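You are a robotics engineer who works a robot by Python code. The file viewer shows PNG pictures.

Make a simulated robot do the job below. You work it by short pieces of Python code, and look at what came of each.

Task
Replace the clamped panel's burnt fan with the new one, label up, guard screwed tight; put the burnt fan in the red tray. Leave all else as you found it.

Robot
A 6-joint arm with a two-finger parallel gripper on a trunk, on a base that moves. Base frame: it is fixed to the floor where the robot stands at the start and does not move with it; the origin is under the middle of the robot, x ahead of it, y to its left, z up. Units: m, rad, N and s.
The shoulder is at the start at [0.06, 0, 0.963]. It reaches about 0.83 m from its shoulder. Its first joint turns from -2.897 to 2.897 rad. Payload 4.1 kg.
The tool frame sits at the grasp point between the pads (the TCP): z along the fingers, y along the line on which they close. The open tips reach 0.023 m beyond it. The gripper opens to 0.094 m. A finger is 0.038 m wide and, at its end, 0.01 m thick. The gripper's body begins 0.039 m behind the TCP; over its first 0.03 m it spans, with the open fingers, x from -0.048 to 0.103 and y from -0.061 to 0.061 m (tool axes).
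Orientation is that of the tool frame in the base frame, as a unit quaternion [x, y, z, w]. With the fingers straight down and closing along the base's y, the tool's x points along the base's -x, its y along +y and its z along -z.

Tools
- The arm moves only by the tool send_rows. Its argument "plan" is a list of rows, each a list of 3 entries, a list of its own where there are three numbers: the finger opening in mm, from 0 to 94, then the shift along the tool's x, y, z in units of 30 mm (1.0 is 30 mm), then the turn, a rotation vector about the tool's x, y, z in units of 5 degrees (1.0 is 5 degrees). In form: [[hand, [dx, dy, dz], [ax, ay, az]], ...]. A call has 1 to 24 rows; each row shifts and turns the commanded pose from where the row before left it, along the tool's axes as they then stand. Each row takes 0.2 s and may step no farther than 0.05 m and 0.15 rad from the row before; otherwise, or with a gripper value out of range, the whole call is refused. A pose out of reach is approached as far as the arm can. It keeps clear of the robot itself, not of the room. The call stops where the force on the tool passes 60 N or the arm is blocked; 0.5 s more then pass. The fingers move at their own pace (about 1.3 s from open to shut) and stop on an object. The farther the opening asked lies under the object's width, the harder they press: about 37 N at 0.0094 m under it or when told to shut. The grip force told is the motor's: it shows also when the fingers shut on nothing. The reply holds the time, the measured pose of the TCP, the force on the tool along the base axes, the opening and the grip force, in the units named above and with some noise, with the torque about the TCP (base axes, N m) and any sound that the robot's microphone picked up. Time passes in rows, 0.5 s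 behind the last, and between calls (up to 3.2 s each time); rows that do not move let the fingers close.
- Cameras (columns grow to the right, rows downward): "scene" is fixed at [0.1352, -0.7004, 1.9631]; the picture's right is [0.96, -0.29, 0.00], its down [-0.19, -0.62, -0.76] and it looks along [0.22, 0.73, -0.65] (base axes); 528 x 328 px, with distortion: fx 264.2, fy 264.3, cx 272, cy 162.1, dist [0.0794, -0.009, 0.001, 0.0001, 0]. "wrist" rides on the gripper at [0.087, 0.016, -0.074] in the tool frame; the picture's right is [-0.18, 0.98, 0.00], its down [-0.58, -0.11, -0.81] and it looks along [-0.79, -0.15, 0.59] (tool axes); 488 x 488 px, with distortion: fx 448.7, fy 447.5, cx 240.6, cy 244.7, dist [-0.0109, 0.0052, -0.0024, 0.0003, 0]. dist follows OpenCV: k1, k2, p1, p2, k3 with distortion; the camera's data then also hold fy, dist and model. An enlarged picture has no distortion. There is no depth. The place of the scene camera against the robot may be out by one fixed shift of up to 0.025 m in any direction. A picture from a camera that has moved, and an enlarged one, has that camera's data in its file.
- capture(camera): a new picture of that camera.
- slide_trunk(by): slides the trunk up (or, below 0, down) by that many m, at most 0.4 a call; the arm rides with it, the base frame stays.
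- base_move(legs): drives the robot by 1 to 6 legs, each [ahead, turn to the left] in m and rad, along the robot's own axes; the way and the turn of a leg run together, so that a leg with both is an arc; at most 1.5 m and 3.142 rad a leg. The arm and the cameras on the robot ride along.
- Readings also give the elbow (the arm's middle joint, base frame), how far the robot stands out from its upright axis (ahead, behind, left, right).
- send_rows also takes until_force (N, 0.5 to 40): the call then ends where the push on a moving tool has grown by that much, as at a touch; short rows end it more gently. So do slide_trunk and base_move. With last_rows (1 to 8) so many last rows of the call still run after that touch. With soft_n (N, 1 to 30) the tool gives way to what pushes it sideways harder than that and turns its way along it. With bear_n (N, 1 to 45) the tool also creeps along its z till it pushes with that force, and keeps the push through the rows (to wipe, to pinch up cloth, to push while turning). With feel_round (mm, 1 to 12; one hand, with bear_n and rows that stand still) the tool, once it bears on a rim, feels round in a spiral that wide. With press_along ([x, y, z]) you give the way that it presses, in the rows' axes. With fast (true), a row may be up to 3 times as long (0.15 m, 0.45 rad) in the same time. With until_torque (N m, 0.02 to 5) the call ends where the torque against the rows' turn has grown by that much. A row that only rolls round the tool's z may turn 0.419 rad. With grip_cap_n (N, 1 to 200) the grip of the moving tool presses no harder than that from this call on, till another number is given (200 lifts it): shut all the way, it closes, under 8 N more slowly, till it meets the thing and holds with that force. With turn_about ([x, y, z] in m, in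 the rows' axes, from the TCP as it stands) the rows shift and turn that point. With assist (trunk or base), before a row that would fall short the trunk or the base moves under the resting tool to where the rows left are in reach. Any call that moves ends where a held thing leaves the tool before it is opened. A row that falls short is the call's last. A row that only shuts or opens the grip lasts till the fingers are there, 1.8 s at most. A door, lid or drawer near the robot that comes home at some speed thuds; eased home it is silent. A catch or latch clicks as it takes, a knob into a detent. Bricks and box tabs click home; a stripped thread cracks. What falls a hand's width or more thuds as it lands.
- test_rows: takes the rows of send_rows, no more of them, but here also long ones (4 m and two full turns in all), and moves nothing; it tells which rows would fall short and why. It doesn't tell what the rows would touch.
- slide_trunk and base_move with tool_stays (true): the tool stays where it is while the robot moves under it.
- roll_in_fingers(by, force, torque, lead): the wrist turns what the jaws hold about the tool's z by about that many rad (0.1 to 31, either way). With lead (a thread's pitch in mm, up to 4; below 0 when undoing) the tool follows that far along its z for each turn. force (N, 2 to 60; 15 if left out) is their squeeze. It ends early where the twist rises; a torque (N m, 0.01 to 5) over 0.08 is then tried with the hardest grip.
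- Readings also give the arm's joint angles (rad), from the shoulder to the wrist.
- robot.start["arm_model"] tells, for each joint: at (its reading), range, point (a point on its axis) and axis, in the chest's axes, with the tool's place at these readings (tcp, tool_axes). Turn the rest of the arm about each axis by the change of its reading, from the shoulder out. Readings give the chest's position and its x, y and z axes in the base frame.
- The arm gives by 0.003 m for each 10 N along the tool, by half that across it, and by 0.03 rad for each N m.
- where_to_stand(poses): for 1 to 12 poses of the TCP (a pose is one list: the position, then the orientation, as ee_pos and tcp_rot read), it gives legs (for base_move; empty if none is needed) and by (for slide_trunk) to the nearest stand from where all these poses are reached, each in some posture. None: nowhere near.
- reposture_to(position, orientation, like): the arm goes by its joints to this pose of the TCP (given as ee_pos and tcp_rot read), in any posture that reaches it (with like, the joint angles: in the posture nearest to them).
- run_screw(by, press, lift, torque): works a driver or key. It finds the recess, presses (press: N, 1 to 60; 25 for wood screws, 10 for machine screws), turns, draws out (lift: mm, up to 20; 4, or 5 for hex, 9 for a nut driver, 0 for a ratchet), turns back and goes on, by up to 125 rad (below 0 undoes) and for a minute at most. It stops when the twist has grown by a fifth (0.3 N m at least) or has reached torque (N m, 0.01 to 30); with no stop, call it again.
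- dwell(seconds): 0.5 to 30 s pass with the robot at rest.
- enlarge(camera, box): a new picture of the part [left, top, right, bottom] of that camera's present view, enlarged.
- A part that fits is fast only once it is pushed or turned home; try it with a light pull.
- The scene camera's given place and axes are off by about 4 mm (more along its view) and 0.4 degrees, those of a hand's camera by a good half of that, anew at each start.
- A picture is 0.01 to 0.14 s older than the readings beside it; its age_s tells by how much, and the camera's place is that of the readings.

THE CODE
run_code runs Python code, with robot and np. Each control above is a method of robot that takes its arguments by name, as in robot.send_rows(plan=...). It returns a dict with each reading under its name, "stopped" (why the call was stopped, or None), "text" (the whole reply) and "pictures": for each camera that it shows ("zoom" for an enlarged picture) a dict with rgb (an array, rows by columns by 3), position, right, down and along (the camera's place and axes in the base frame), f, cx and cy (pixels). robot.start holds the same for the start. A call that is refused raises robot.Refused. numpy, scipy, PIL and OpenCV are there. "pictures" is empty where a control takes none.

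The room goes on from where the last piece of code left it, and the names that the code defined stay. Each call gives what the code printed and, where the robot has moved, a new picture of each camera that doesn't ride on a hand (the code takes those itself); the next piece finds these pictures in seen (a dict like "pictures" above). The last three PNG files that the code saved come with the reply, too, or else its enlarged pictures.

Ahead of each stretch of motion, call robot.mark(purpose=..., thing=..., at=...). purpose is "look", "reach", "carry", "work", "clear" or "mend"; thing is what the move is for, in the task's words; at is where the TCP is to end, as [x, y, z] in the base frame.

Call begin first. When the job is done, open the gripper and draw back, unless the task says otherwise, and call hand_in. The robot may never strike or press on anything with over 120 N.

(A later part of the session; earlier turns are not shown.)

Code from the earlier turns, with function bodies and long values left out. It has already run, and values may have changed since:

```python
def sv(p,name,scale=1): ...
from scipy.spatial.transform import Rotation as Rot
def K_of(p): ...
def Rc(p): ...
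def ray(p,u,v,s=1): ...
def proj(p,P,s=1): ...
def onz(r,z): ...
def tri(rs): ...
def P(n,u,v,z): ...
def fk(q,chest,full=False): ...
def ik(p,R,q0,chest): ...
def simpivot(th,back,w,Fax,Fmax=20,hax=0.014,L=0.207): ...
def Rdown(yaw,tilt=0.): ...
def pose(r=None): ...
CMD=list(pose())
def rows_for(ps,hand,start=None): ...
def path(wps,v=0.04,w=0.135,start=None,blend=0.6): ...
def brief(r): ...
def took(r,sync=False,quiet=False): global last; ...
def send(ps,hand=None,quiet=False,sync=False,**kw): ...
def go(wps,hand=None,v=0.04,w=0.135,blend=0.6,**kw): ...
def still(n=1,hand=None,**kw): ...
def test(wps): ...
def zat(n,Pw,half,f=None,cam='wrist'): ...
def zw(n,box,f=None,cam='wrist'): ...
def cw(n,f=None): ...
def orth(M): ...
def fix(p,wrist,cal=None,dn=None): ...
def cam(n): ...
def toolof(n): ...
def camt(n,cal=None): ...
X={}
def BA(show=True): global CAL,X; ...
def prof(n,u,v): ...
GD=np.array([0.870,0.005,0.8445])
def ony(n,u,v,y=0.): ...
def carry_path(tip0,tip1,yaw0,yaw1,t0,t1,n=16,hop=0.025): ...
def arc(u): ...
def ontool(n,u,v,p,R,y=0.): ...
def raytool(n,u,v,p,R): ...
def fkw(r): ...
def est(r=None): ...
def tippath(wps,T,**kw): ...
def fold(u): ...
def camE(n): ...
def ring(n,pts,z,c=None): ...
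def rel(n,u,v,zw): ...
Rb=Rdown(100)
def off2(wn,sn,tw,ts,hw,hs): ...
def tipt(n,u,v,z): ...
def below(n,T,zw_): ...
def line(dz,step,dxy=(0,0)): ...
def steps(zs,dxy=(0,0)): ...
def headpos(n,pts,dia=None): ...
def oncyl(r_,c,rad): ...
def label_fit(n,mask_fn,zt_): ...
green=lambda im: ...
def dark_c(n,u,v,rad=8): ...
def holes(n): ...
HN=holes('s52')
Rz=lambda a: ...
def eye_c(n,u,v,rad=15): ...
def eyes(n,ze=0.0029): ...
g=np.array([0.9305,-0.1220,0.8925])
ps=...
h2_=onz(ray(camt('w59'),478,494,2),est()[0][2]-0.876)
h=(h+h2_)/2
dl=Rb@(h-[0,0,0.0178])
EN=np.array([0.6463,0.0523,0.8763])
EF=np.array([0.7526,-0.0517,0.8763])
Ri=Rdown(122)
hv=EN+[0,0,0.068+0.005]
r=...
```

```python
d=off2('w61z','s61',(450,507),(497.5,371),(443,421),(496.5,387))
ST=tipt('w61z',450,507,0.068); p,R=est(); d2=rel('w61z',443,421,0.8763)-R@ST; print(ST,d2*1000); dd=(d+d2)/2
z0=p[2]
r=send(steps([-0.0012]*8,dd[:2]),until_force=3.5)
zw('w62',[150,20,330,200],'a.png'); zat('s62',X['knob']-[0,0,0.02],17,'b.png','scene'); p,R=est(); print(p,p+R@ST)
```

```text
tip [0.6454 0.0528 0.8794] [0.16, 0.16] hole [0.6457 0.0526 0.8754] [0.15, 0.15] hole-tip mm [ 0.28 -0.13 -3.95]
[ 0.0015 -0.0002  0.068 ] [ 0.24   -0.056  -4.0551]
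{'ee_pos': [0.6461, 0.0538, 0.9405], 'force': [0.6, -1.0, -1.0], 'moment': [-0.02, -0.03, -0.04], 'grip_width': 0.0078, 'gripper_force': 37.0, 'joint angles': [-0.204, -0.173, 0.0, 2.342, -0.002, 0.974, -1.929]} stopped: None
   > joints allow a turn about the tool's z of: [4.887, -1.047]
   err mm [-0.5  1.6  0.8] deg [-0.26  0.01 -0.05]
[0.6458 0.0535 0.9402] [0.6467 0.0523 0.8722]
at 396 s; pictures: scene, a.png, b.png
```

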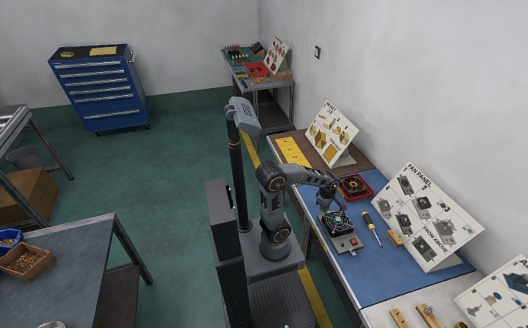

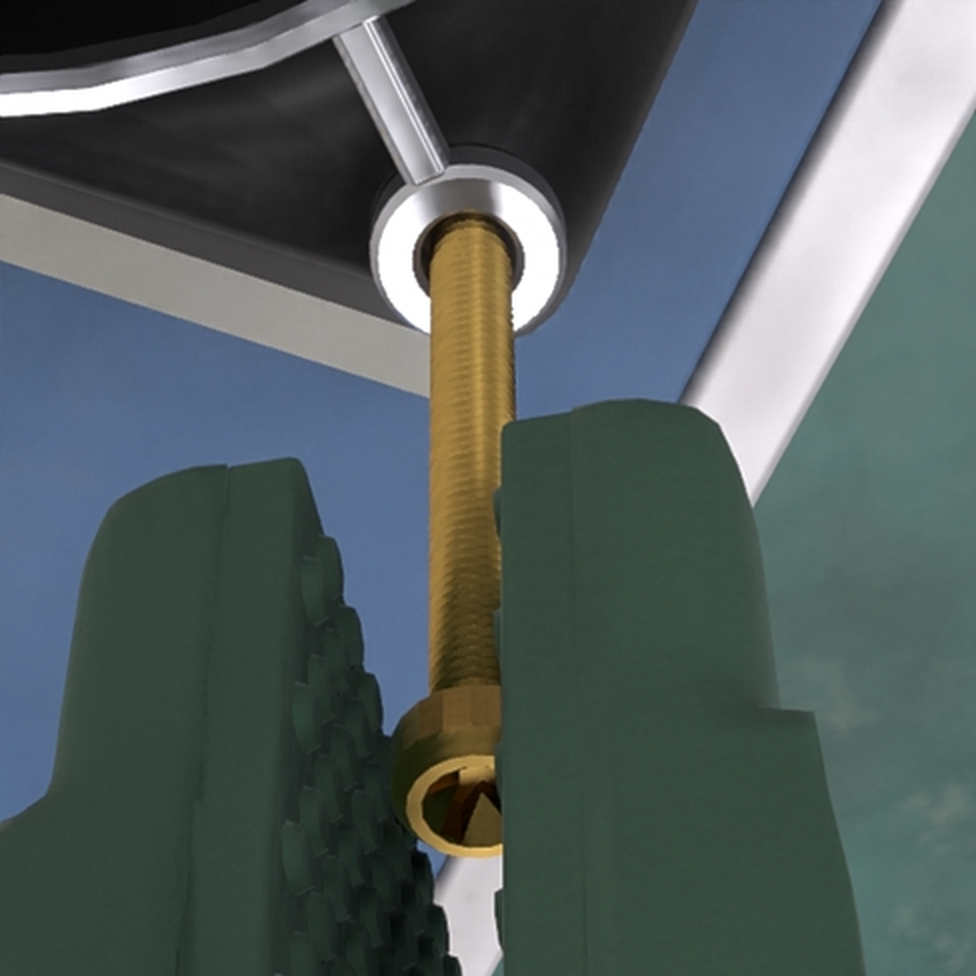

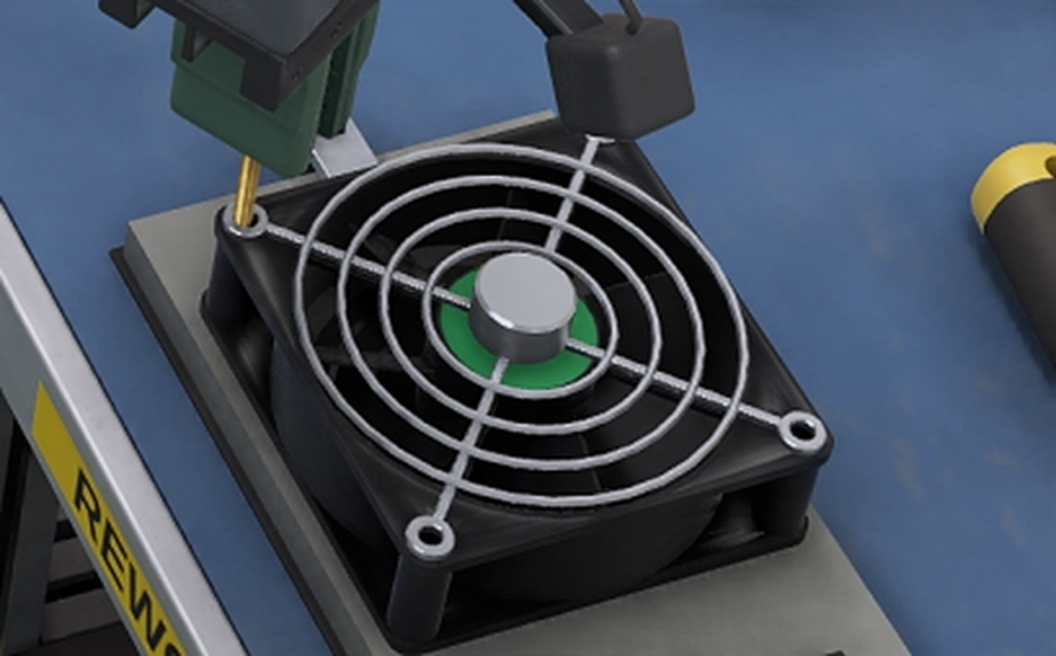

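```python
hd_=ony('w62',477,806); print(hd_, onz(ray(camt('w62'),477,806,2),0.0183))
sh=R@np.r_[ST[:2]-[-0.0002,0],0]
zs=np.cumsum([-0.002]+[-0.004]*7+[-0.002]+[-0.0012]*6)
r=send([(CMD[0]+sh*min(1,z/-0.03)*[1,1,0]+[0,0,z],CMD[1]) for z in zs],until_force=6)
zw('w63',[150,60,330,240],'a.png'); zat('s63',X['knob']-[0,0,0.02],17,'b.png','scene'); p,R=est(); print(p,p+R@ST)
```

```text
[0.0001 0.     0.0182] [ 0.     -0.      0.0183]
{'ee_pos': [0.6461, 0.0516, 0.9037], 'force': [-0.6, 0.9, -0.7], 'moment': [0.05, 0.01, 0.01], 'grip_width': 0.0078, 'gripper_force': 36.8, 'joint angles': [-0.197, -0.096, 0.0, 2.396, 0.0, 0.843, -1.936]} stopped: stopped in row 15: the force on the tool changed by as much as was asked; the commanded pose now lies on the row's line, as far along as the tool got
   > joints allow a turn about the tool's z of: [4.887, -1.047]
   > stopped in row 15: the force on the tool changed by as much as was asked; the commanded pose now lies on the row's line, as far along as the tool got
   err mm [-1.5  0.7  3.2] deg [-0.1   0.06 -0.05]
[0.6469 0.052  0.9021] [0.6477 0.0509 0.8341]
at 400 s; pictures: scene, a.png, b.png
```

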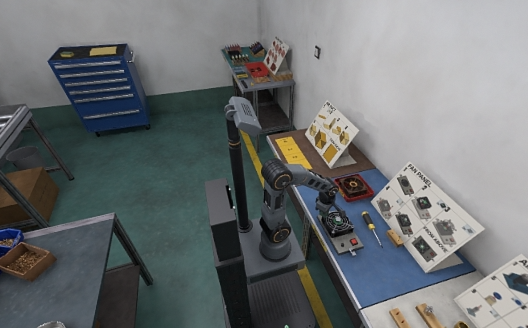

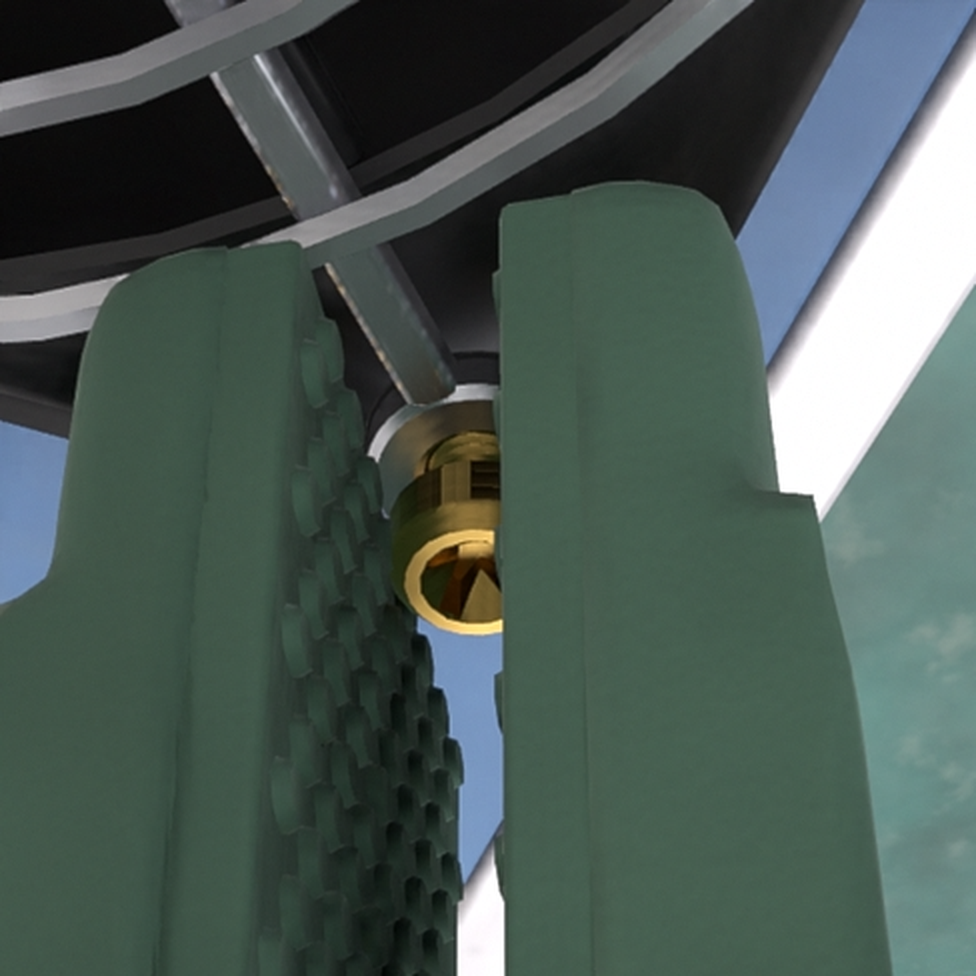

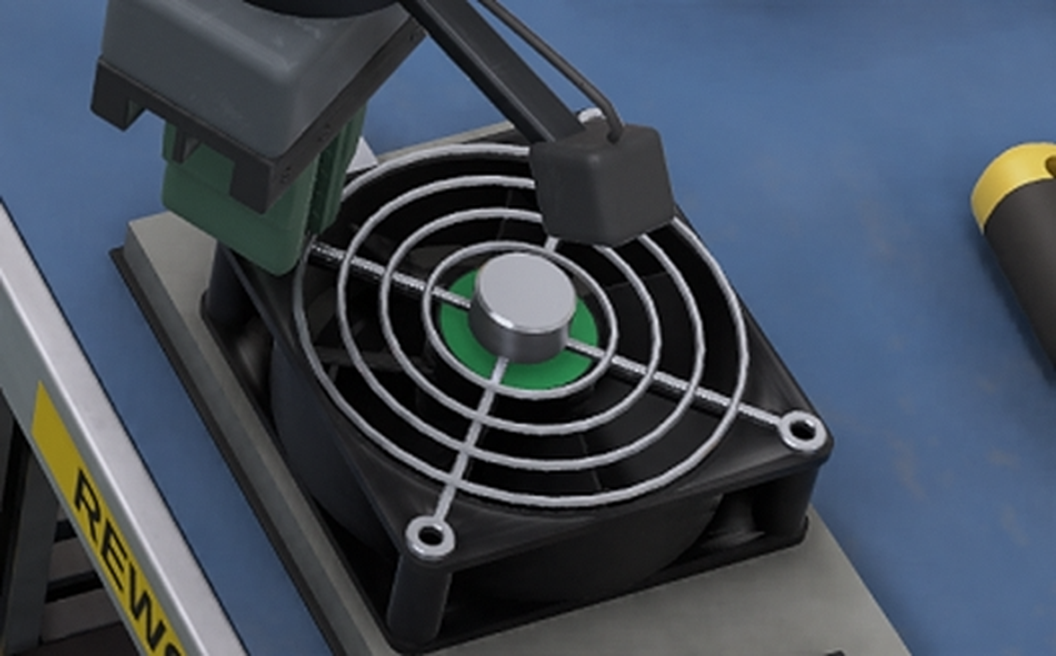

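```python
CMD[:]=[(est()[0]+pose()[0])/2,est()[1]]
robot.mark(purpose='clear',thing='guard screw',at=(CMD[0]+[0,0,0.03]).round(4).tolist())
r=still(1,hand=19,quiet=True); zw('w64',[180,110,300,230],'c.png'); print(est()[0])
g=np.array([0.9315,-0.1618,0.894])
robot.mark(purpose='reach',thing='guard screw',at=g.round(4).tolist())
r=go([(CMD[0]+[0,0,0.024],CMD[1]),([0.68,0.03,0.942],Rdown(119)),(g+[-0.03,0.015,0.04],Rb),(g+[0,0,0.024],Rb),(g+[0,0,0.008],Rb)],v=0.035,blend=0.3)
zat('w65',[0.9315,-0.1618,0.876],60,'a.png'); zat('s65',X['knob']-[0,0,0.02],17,'b.png','scene'); print(est()[0],proj(camt('w65'),[[0,0,est()[0][2]-0.876]],2))
```

```text
[0.6471 0.0526 0.9021]
{'ee_pos': [0.9331, -0.1616, 0.9026], 'force': [-0.5, -0.1, -0.1], 'moment': [-0.04, 0.02, 0.03], 'grip_width': 0.0189, 'gripper_force': 0.0, 'joint angles': [0.269, 0.827, 0.0, 1.056, -0.002, 1.267, -2.025]} stopped: None
   > joints allow a turn about the tool's z of: [4.887, -0.873]
   err mm [1.6 0.2 0.6] deg [-0.04  0.48  0.23]
[ 0.933  -0.1606  0.9011] [[420.3161 553.727 ]]
at 404 s; pictures: scene, c.png, a.png, b.png
```

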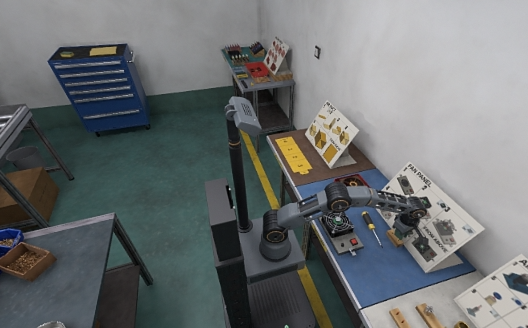

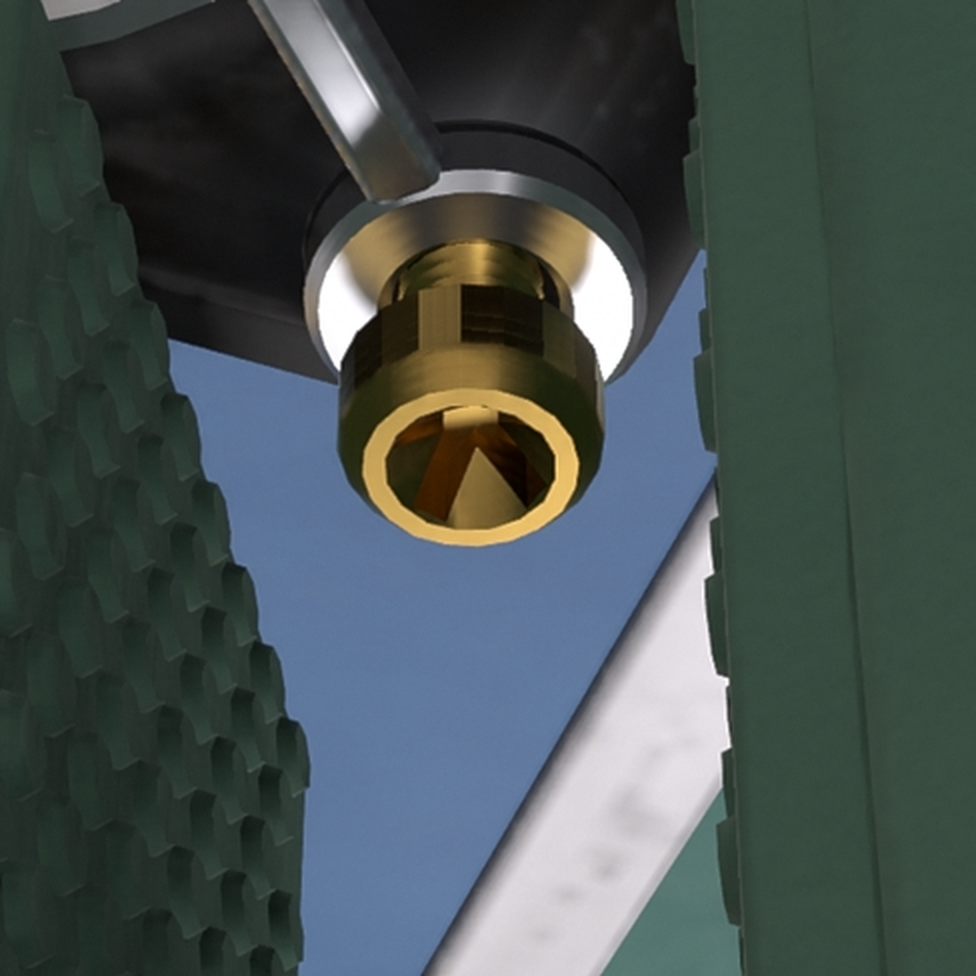

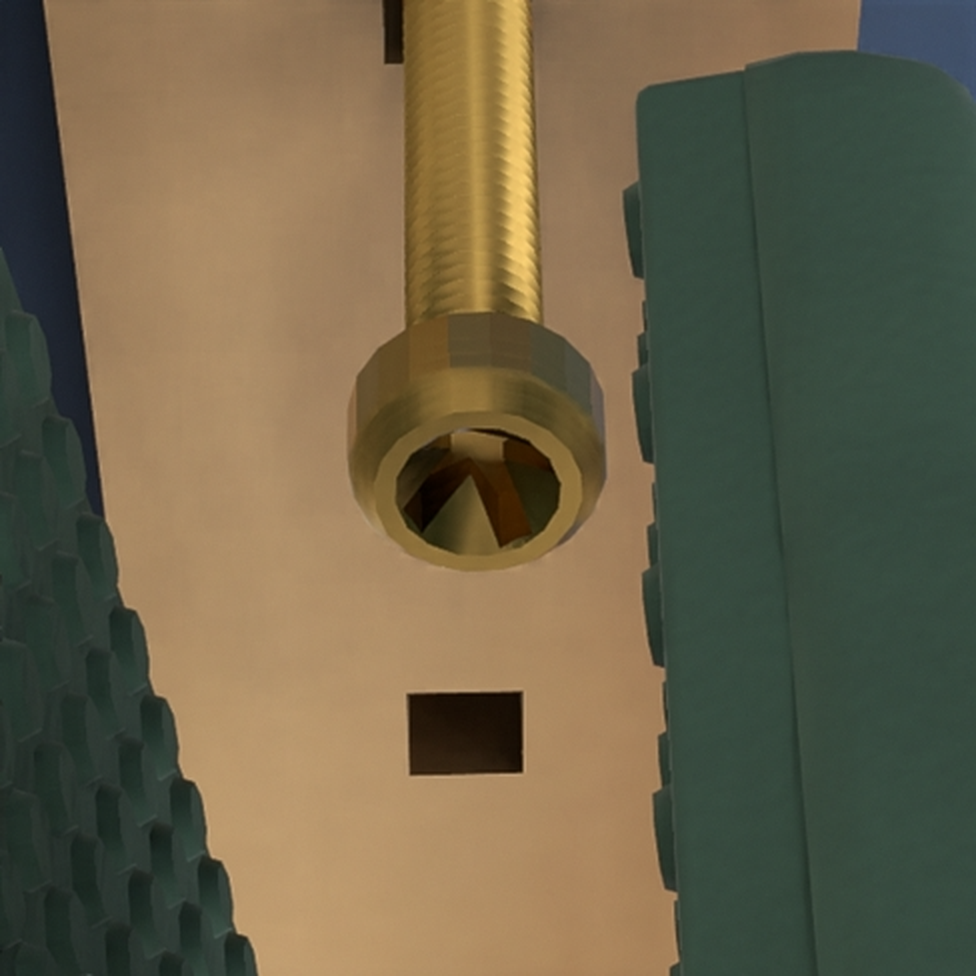

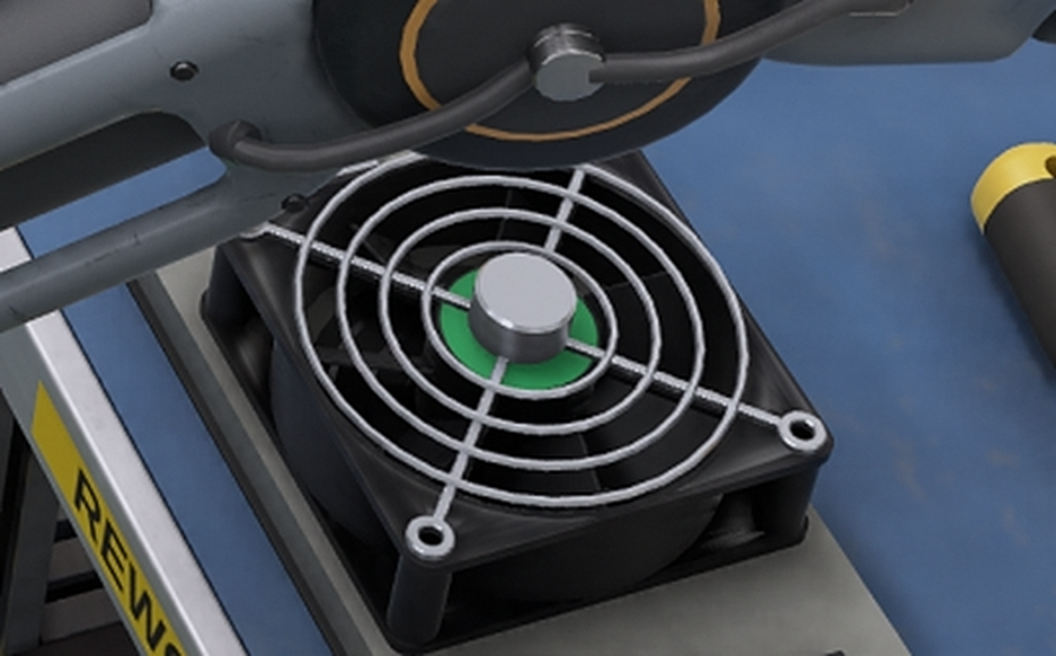

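```python
h=headpos('w65',[(374,490),(478,411),(582,490),(478,571)]); h2_=onz(ray(camt('w65'),478,491.5,2),est()[0][2]+0.0005-0.876); print(h,h2_)
h=(h+h2_)/2; dl=Rb@(h-[0,0,0.0178]); print(dl)
CMD[1]=Rot.from_rotvec(np.radians([0,0.35,0.15])).as_matrix()@CMD[1]
r=go([(CMD[0]+dl*[0.9,0.9,1],Rb)],v=0.004,hand=16)
zw('w66',[180,110,300,230],'a.png'); print(proj(camt('w66'),[[0,0,0.0178]],2),est()[0])
```

```text
[0.0004 0.0021 0.0273] [0.002  0.0024 0.0256]
[-0.002  -0.0016 -0.0087]
{'ee_pos': [0.9294, -0.161, 0.8959], 'force': [0.0, 0.5, 0.2], 'moment': [0.0, 0.02, 0.01], 'grip_width': 0.016, 'gripper_force': 0.1, 'joint angles': [0.272, 0.819, 0.0, 1.093, -0.002, 1.229, -2.028]} stopped: None
   > joints allow a turn about the tool's z of: [4.887, -0.873]
   err mm [-0.3  2.2  2.6] deg [-0.31 -0.19  0.14]
[[471.6664 487.2308]] [ 0.9306 -0.1617  0.8937]
at 405 s; pictures: scene, a.png
```

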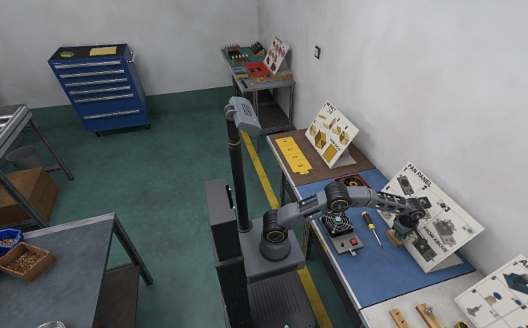

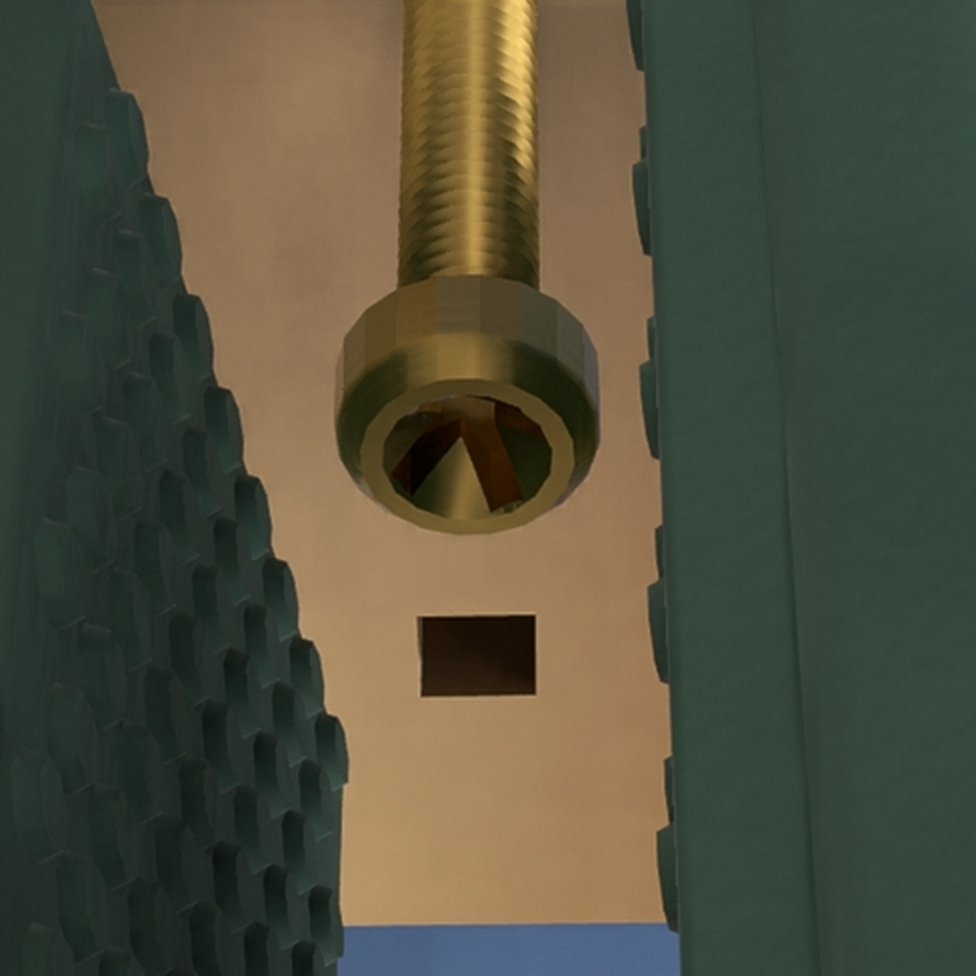

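```python
print(headpos('w66',[(360,457),(467,379),(574,457),(467,535)]))
r=send([(CMD[0]+[0,0,-0.0011],Rb)]*2,[16,0])
Ri=Rdown(108); hv=EF+[0,0,0.068+0.005]
robot.mark(purpose='carry',thing='guard screw',at=(EF+[0,0,0.027]).round(4).tolist())
CMD[0]=CMD[0]+[0.0008,0.001,0.0008]
if r['grip_width']>0.01: r=still(1,hand=0)
if 0.006<r['grip_width']<0.01:
    r=go([(CMD[0]+[0,0,0.028],Rb)],v=0.008,until_force=10)
    if not r['stopped']:
        r=go([(CMD[0]+[-0.012,0.008,0.022],Rb),(hv+[0.025,-0.015,0.02],Ri),(hv+[0,0,0.008],Ri),(hv,Ri)],v=0.03,blend=0.3)
zw('w67',[150,20,330,200],'a.png'); zw('w67z',[200,20,280,100],'b.png'); zat('s67',EF+[0,0,0.01],6,'c.png','scene'); print(est()[0]-hv)
```

```text
[-0.0004 -0.0002  0.0196]
{'ee_pos': [0.9302, -0.1606, 0.8946], 'force': [0.0, -0.1, -0.6], 'moment': [0.01, 0.02, 0.01], 'grip_width': 0.0077, 'gripper_force': 36.9, 'joint angles': [0.272, 0.82, 0.0, 1.093, -0.002, 1.225, -2.028]} stopped: None
   > joints allow a turn about the tool's z of: [4.887, -0.873]
   err mm [0.5 2.6 2.4] deg [-0.31 -0.19  0.14]
{'ee_pos': [0.9305, -0.162, 0.9219], 'force': [0.0, -0.4, -0.6], 'moment': [0.01, -0.01, -0.04], 'grip_width': 0.0077, 'gripper_force': 37.3, 'joint angles': [0.274, 0.794, 0.0, 1.054, -0.002, 1.29, -2.028]} stopped: None
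   > joints allow a turn about the tool's z of: [4.887, -0.873]
   err mm [0.  0.2 0.9] deg [-0.31 -0.19  0.14]
{'ee_pos': [0.7512, -0.0519, 0.9497], 'force': [0.3, 0.0, -0.6], 'moment': [0.02, -0.01, -0.01], 'grip_width': 0.0077, 'gripper_force': 37.1, 'joint angles': [0.126, 0.127, 0.0, 1.981, -0.005, 1.028, -2.007]} stopped: None
   > joints allow a turn about the tool's z of: [4.887, -0.873]
   err mm [-1.4 -0.2  0.4] deg [-0.36 -0.3  -0.18]
[-0.001  -0.001   0.0003]
at 410 s; pictures: scene, a.png, b.png, c.png
```

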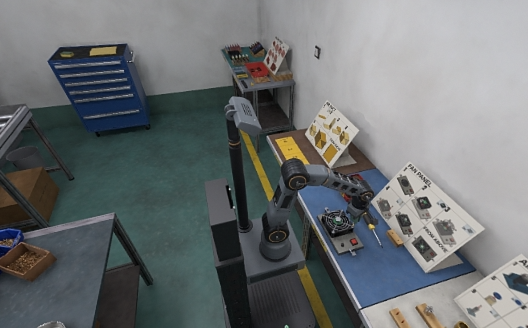

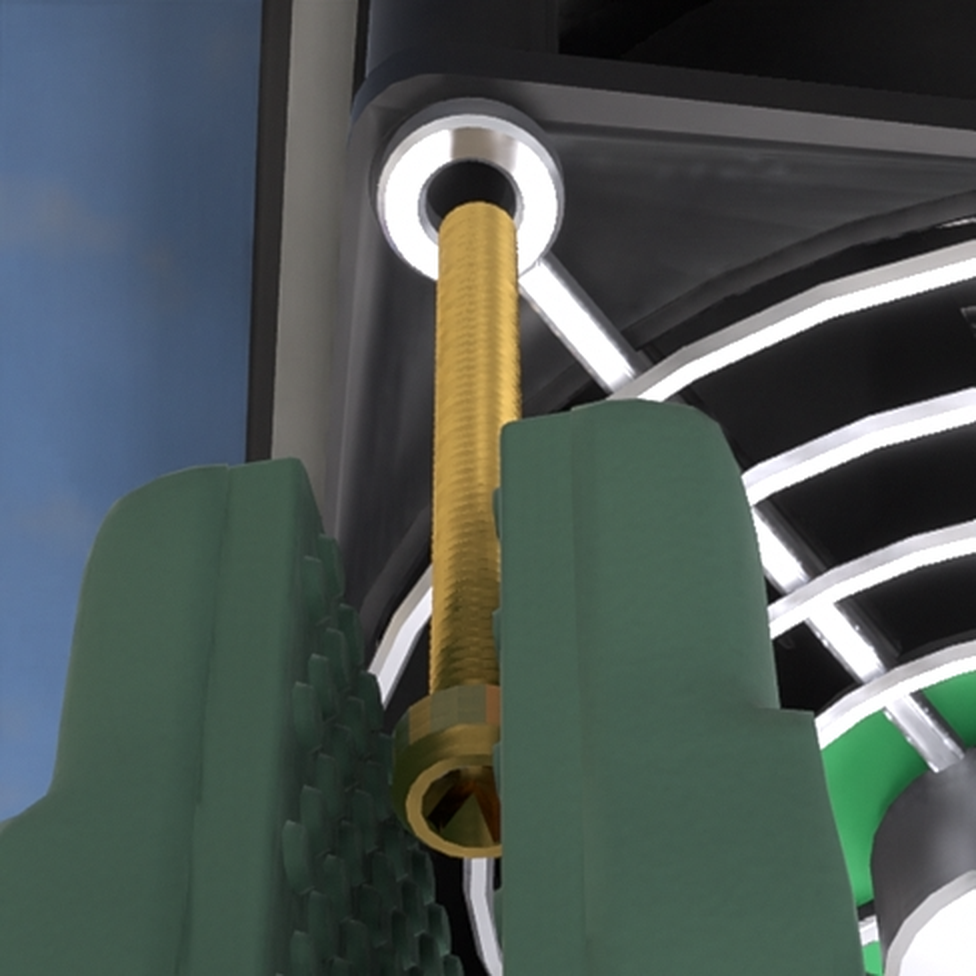

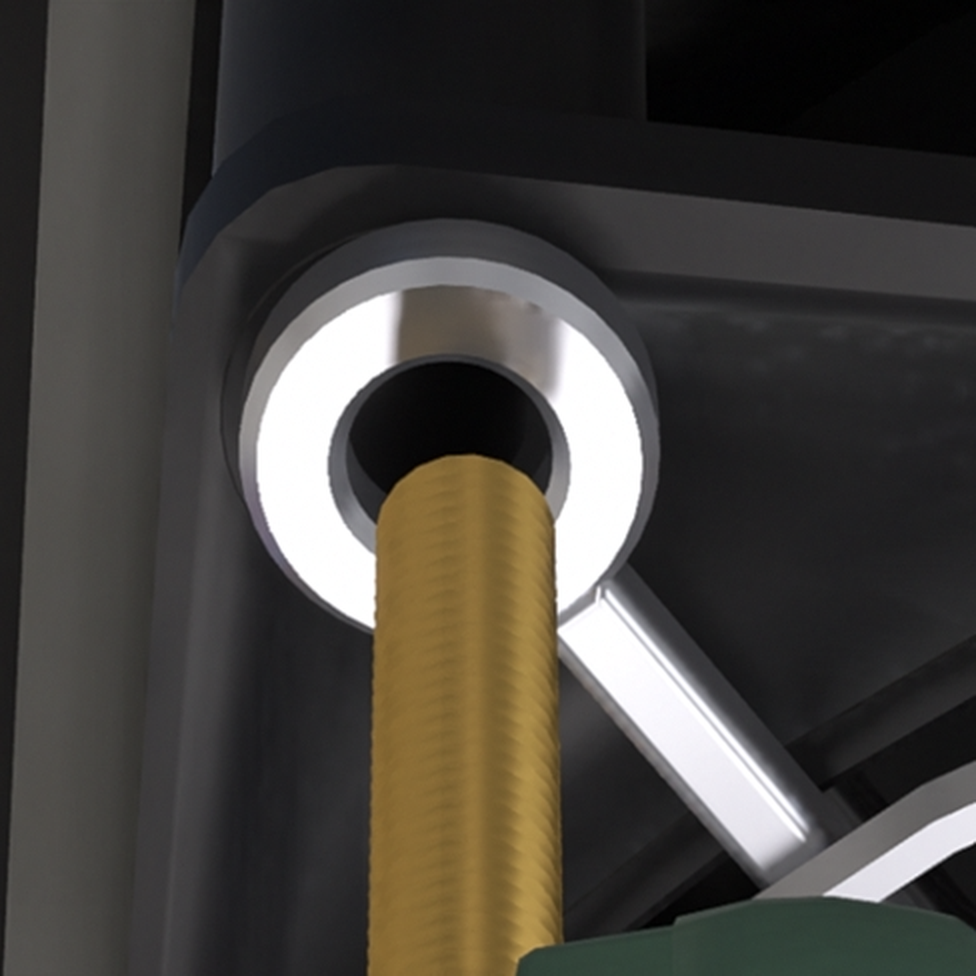

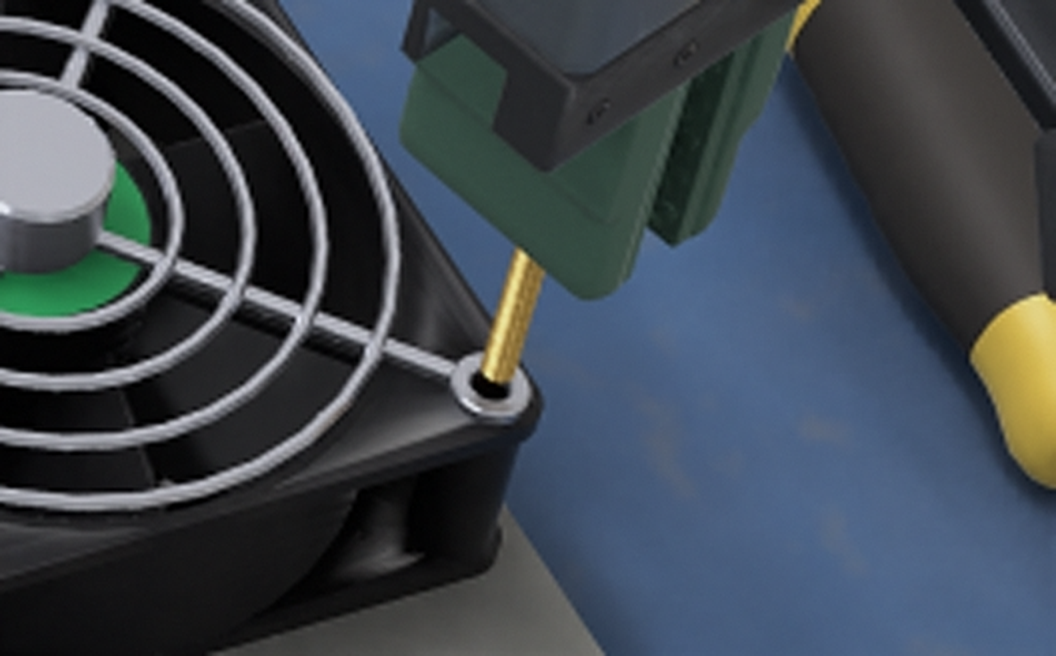

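```python
d=off2('w67z','s67',(466,532),(497.5,372.5),(442,466),(493,384.5))
ST=tipt('w67z',466,532,0.068); p,R=est(); d2=rel('w67z',442,466,0.8763)-R@ST; print(ST,d2*1000); dd=(d+d2)/2
r=send(steps([-0.0012]*8,dd[:2]),until_force=3.5)
zw('w68',[150,20,330,200],'a.png'); zat('s68',X['knob']-[0,0,0.02],17,'b.png','scene'); p,R=est(); print(p,p+R@ST)
```

```text
tip [ 0.751  -0.0525  0.8812] [0.83, 0.83] hole [ 0.7517 -0.0517  0.8768] [0.76, 0.76] hole-tip mm [ 0.65  0.82 -4.41]
[0.0006 0.0001 0.068 ] [ 0.5712  1.2783 -5.3025]
{'ee_pos': [0.7529, -0.0505, 0.9395], 'force': [0.6, 0.2, -0.3], 'moment': [-0.03, 0.01, 0.0], 'grip_width': 0.0077, 'gripper_force': 36.8, 'joint angles': [0.119, 0.148, 0.0, 1.991, -0.005, 0.998, -2.002]} stopped: None
   > joints allow a turn about the tool's z of: [4.887, -0.873]
   err mm [-0.3  0.2 -0.2] deg [-0.29 -0.21 -0.18]
[ 0.7535 -0.0503  0.9385] [ 0.7539 -0.0513  0.8705]
at 412 s; pictures: scene, a.png, b.png
```

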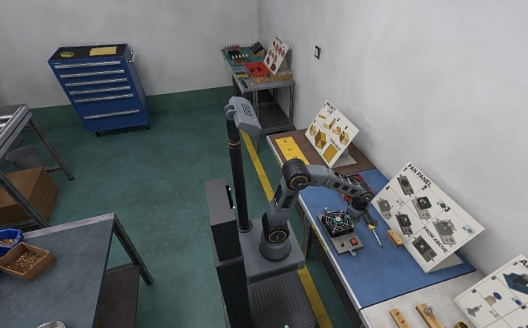

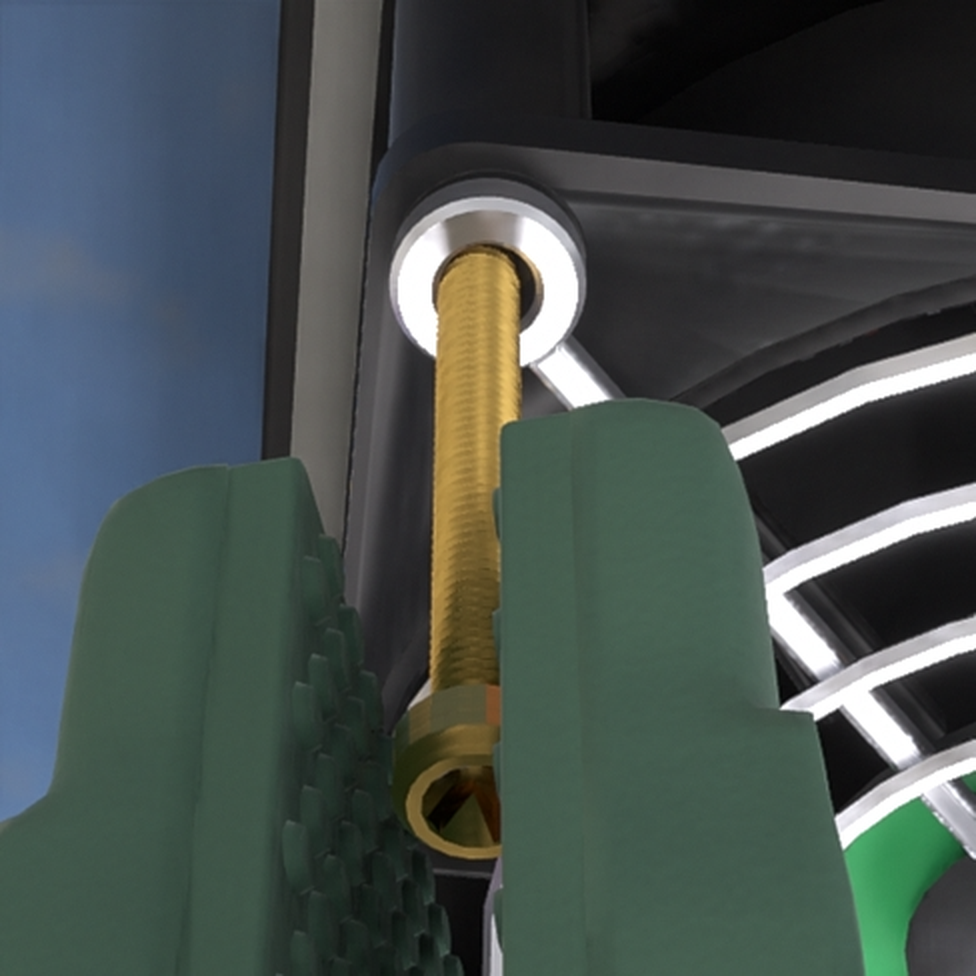

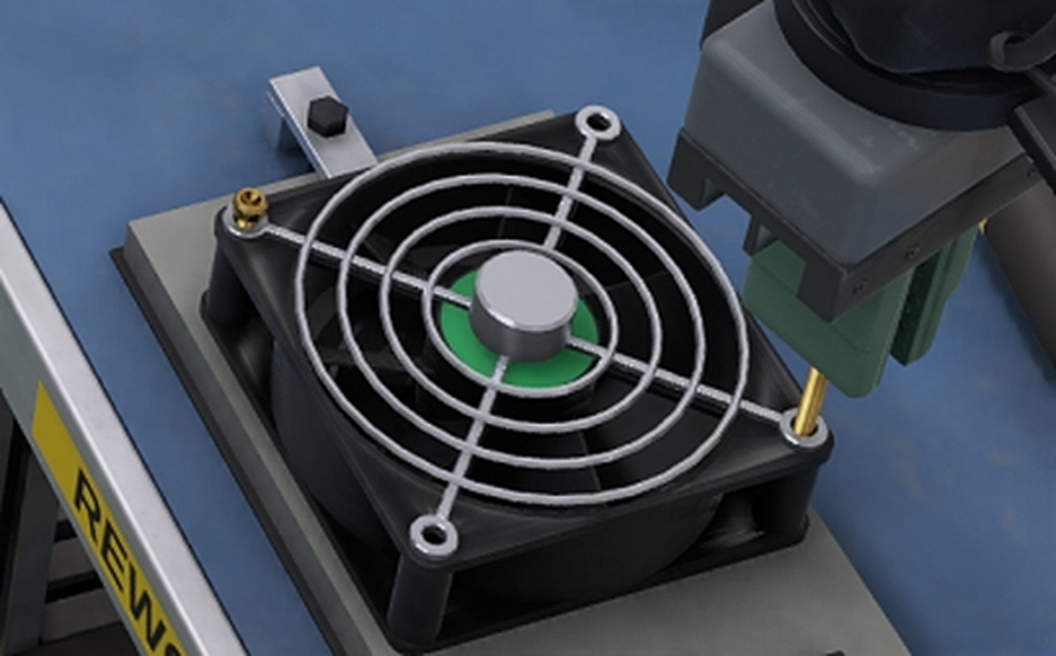

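```python
sh=np.array([-0.0004,-0.0009,0])
zs=np.cumsum([-0.002]+[-0.004]*7+[-0.0015]+[-0.0012]*6)
r=send([(CMD[0]+sh*min(1,z/-0.02)+[0,0,z],CMD[1]) for z in zs],until_force=6)
zw('w69',[150,60,330,240],'a.png'); zat('s69',X['knob']-[0,0,0.02],17,'b.png','scene'); p,R=est(); print(p,p+R@ST)
```

```text
{'ee_pos': [0.752, -0.0523, 0.9044], 'force': [0.8, -0.3, 1.0], 'moment': [0.0, 0.0, 0.04], 'grip_width': 0.0077, 'gripper_force': 37.1, 'joint angles': [0.122, 0.204, 0.0, 2.04, -0.007, 0.894, -2.004]} stopped: stopped in row 15: the force on the tool changed by as much as was asked; the commanded pose now lies on the row's line, as far along as the tool got
   > joints allow a turn about the tool's z of: [4.887, -0.873]
   > stopped in row 15: the force on the tool changed by as much as was asked; the commanded pose now lies on the row's line, as far along as the tool got
   err mm [-0.8 -0.7  3.4] deg [-0.29 -0.21 -0.18]
[ 0.7525 -0.0516  0.9035] [ 0.7528 -0.0526  0.8355]
at 415 s; pictures: scene, a.png, b.png
```

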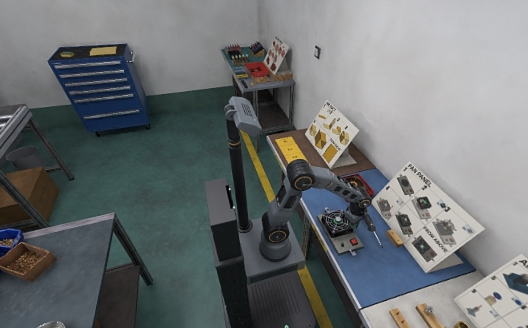

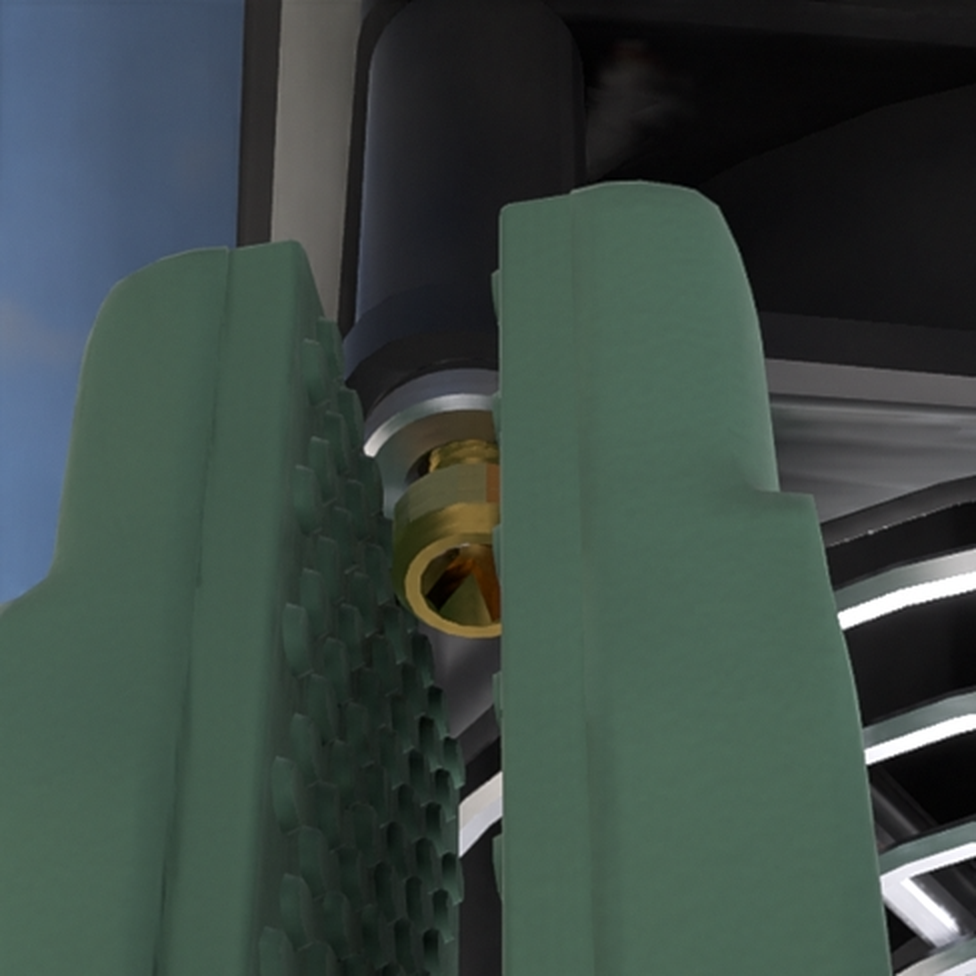

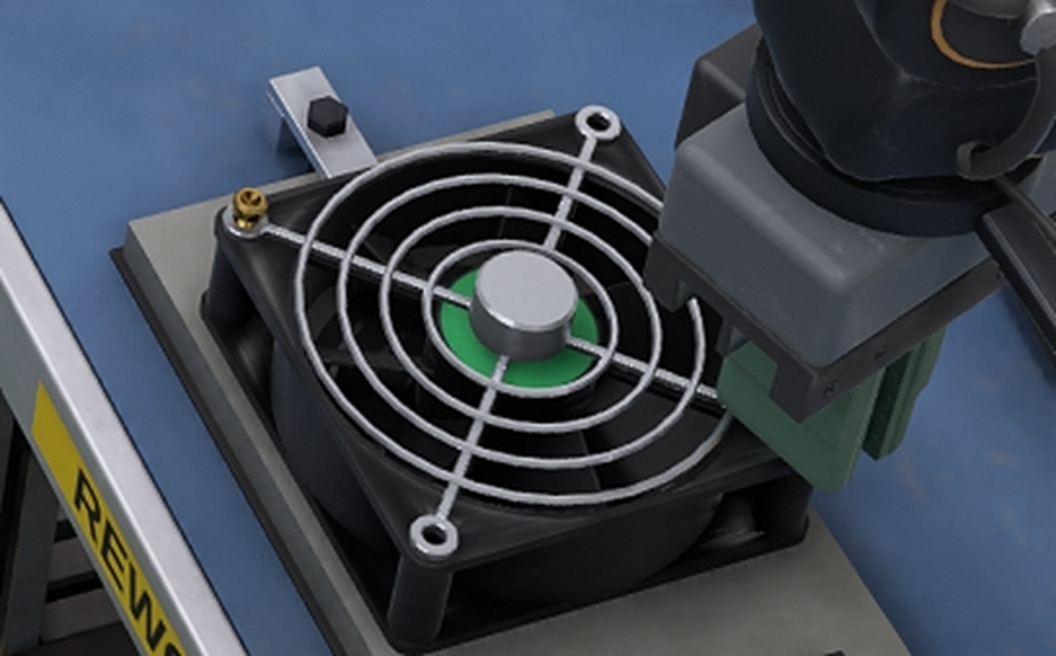

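```python
CMD[:]=[(est()[0]+pose()[0])/2,est()[1]]
tp2=onz(ray(camE('W53'),13,622,2),0.8245); ho2=onz(ray(camE('W18'),450,525,2),X['hole'][2]); print(tp2,X['tip'],ho2,X['hole'])
GD2=GD+(ho2-X['hole']); yw=np.degrees(np.arctan2(*(ho2-tp2)[[1,0]])); print(GD2,yw,np.degrees(np.arctan2(*(X['hole']-X['tip'])[[1,0]])))
robot.mark(purpose='clear',thing='guard screw',at=(CMD[0]+[0,0,0.025]).round(4).tolist())
r=still(1,hand=19,quiet=True); zw('w70',[180,110,300,230],'c.png')
robot.mark(purpose='reach',thing='screwdriver',at=GD2.round(4).tolist())
Rd=Rdown(yw)
ps=path([(CMD[0]+[0,0,0.018],CMD[1]),([0.785,-0.036,0.926],Rdown(101)),(GD2+[-0.012,-0.006,0.065],Rd),(GD2+[0,0,0.045],Rd),(GD2+[0,0,0.02],Rd)],v=0.025,blend=0.3)
r=send(ps,[19]+[56]*(len(ps)-1))
cw('W71','a.png'); zat('s71',X['tip']+[0,0.03,0],18,'b.png','scene'); print(est()[0])
```

```text
[ 0.8525 -0.167   0.8245] [ 0.8477 -0.1738  0.8256] [0.8771 0.0178 0.8524] [0.8719 0.0143 0.8524]
[0.8752 0.0086 0.8445] 82.40473774028402 82.65369721643708
{'ee_pos': [0.876, 0.0082, 0.864], 'force': [-0.2, -0.3, -0.4], 'moment': [0.0, 0.02, -0.01], 'grip_width': 0.0557, 'gripper_force': 0.0, 'joint angles': [-0.024, 0.6, 0.0, 1.567, 0.003, 0.974, -1.422]} stopped: None
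   > joints allow a turn about the tool's z of: [4.363, -1.571]
   err mm [ 0.8 -0.4 -0.5] deg [ 0.24 -0.1   0.14]
[0.8757 0.0081 0.8648]
at 419 s; pictures: scene, c.png, a.png, b.png
```

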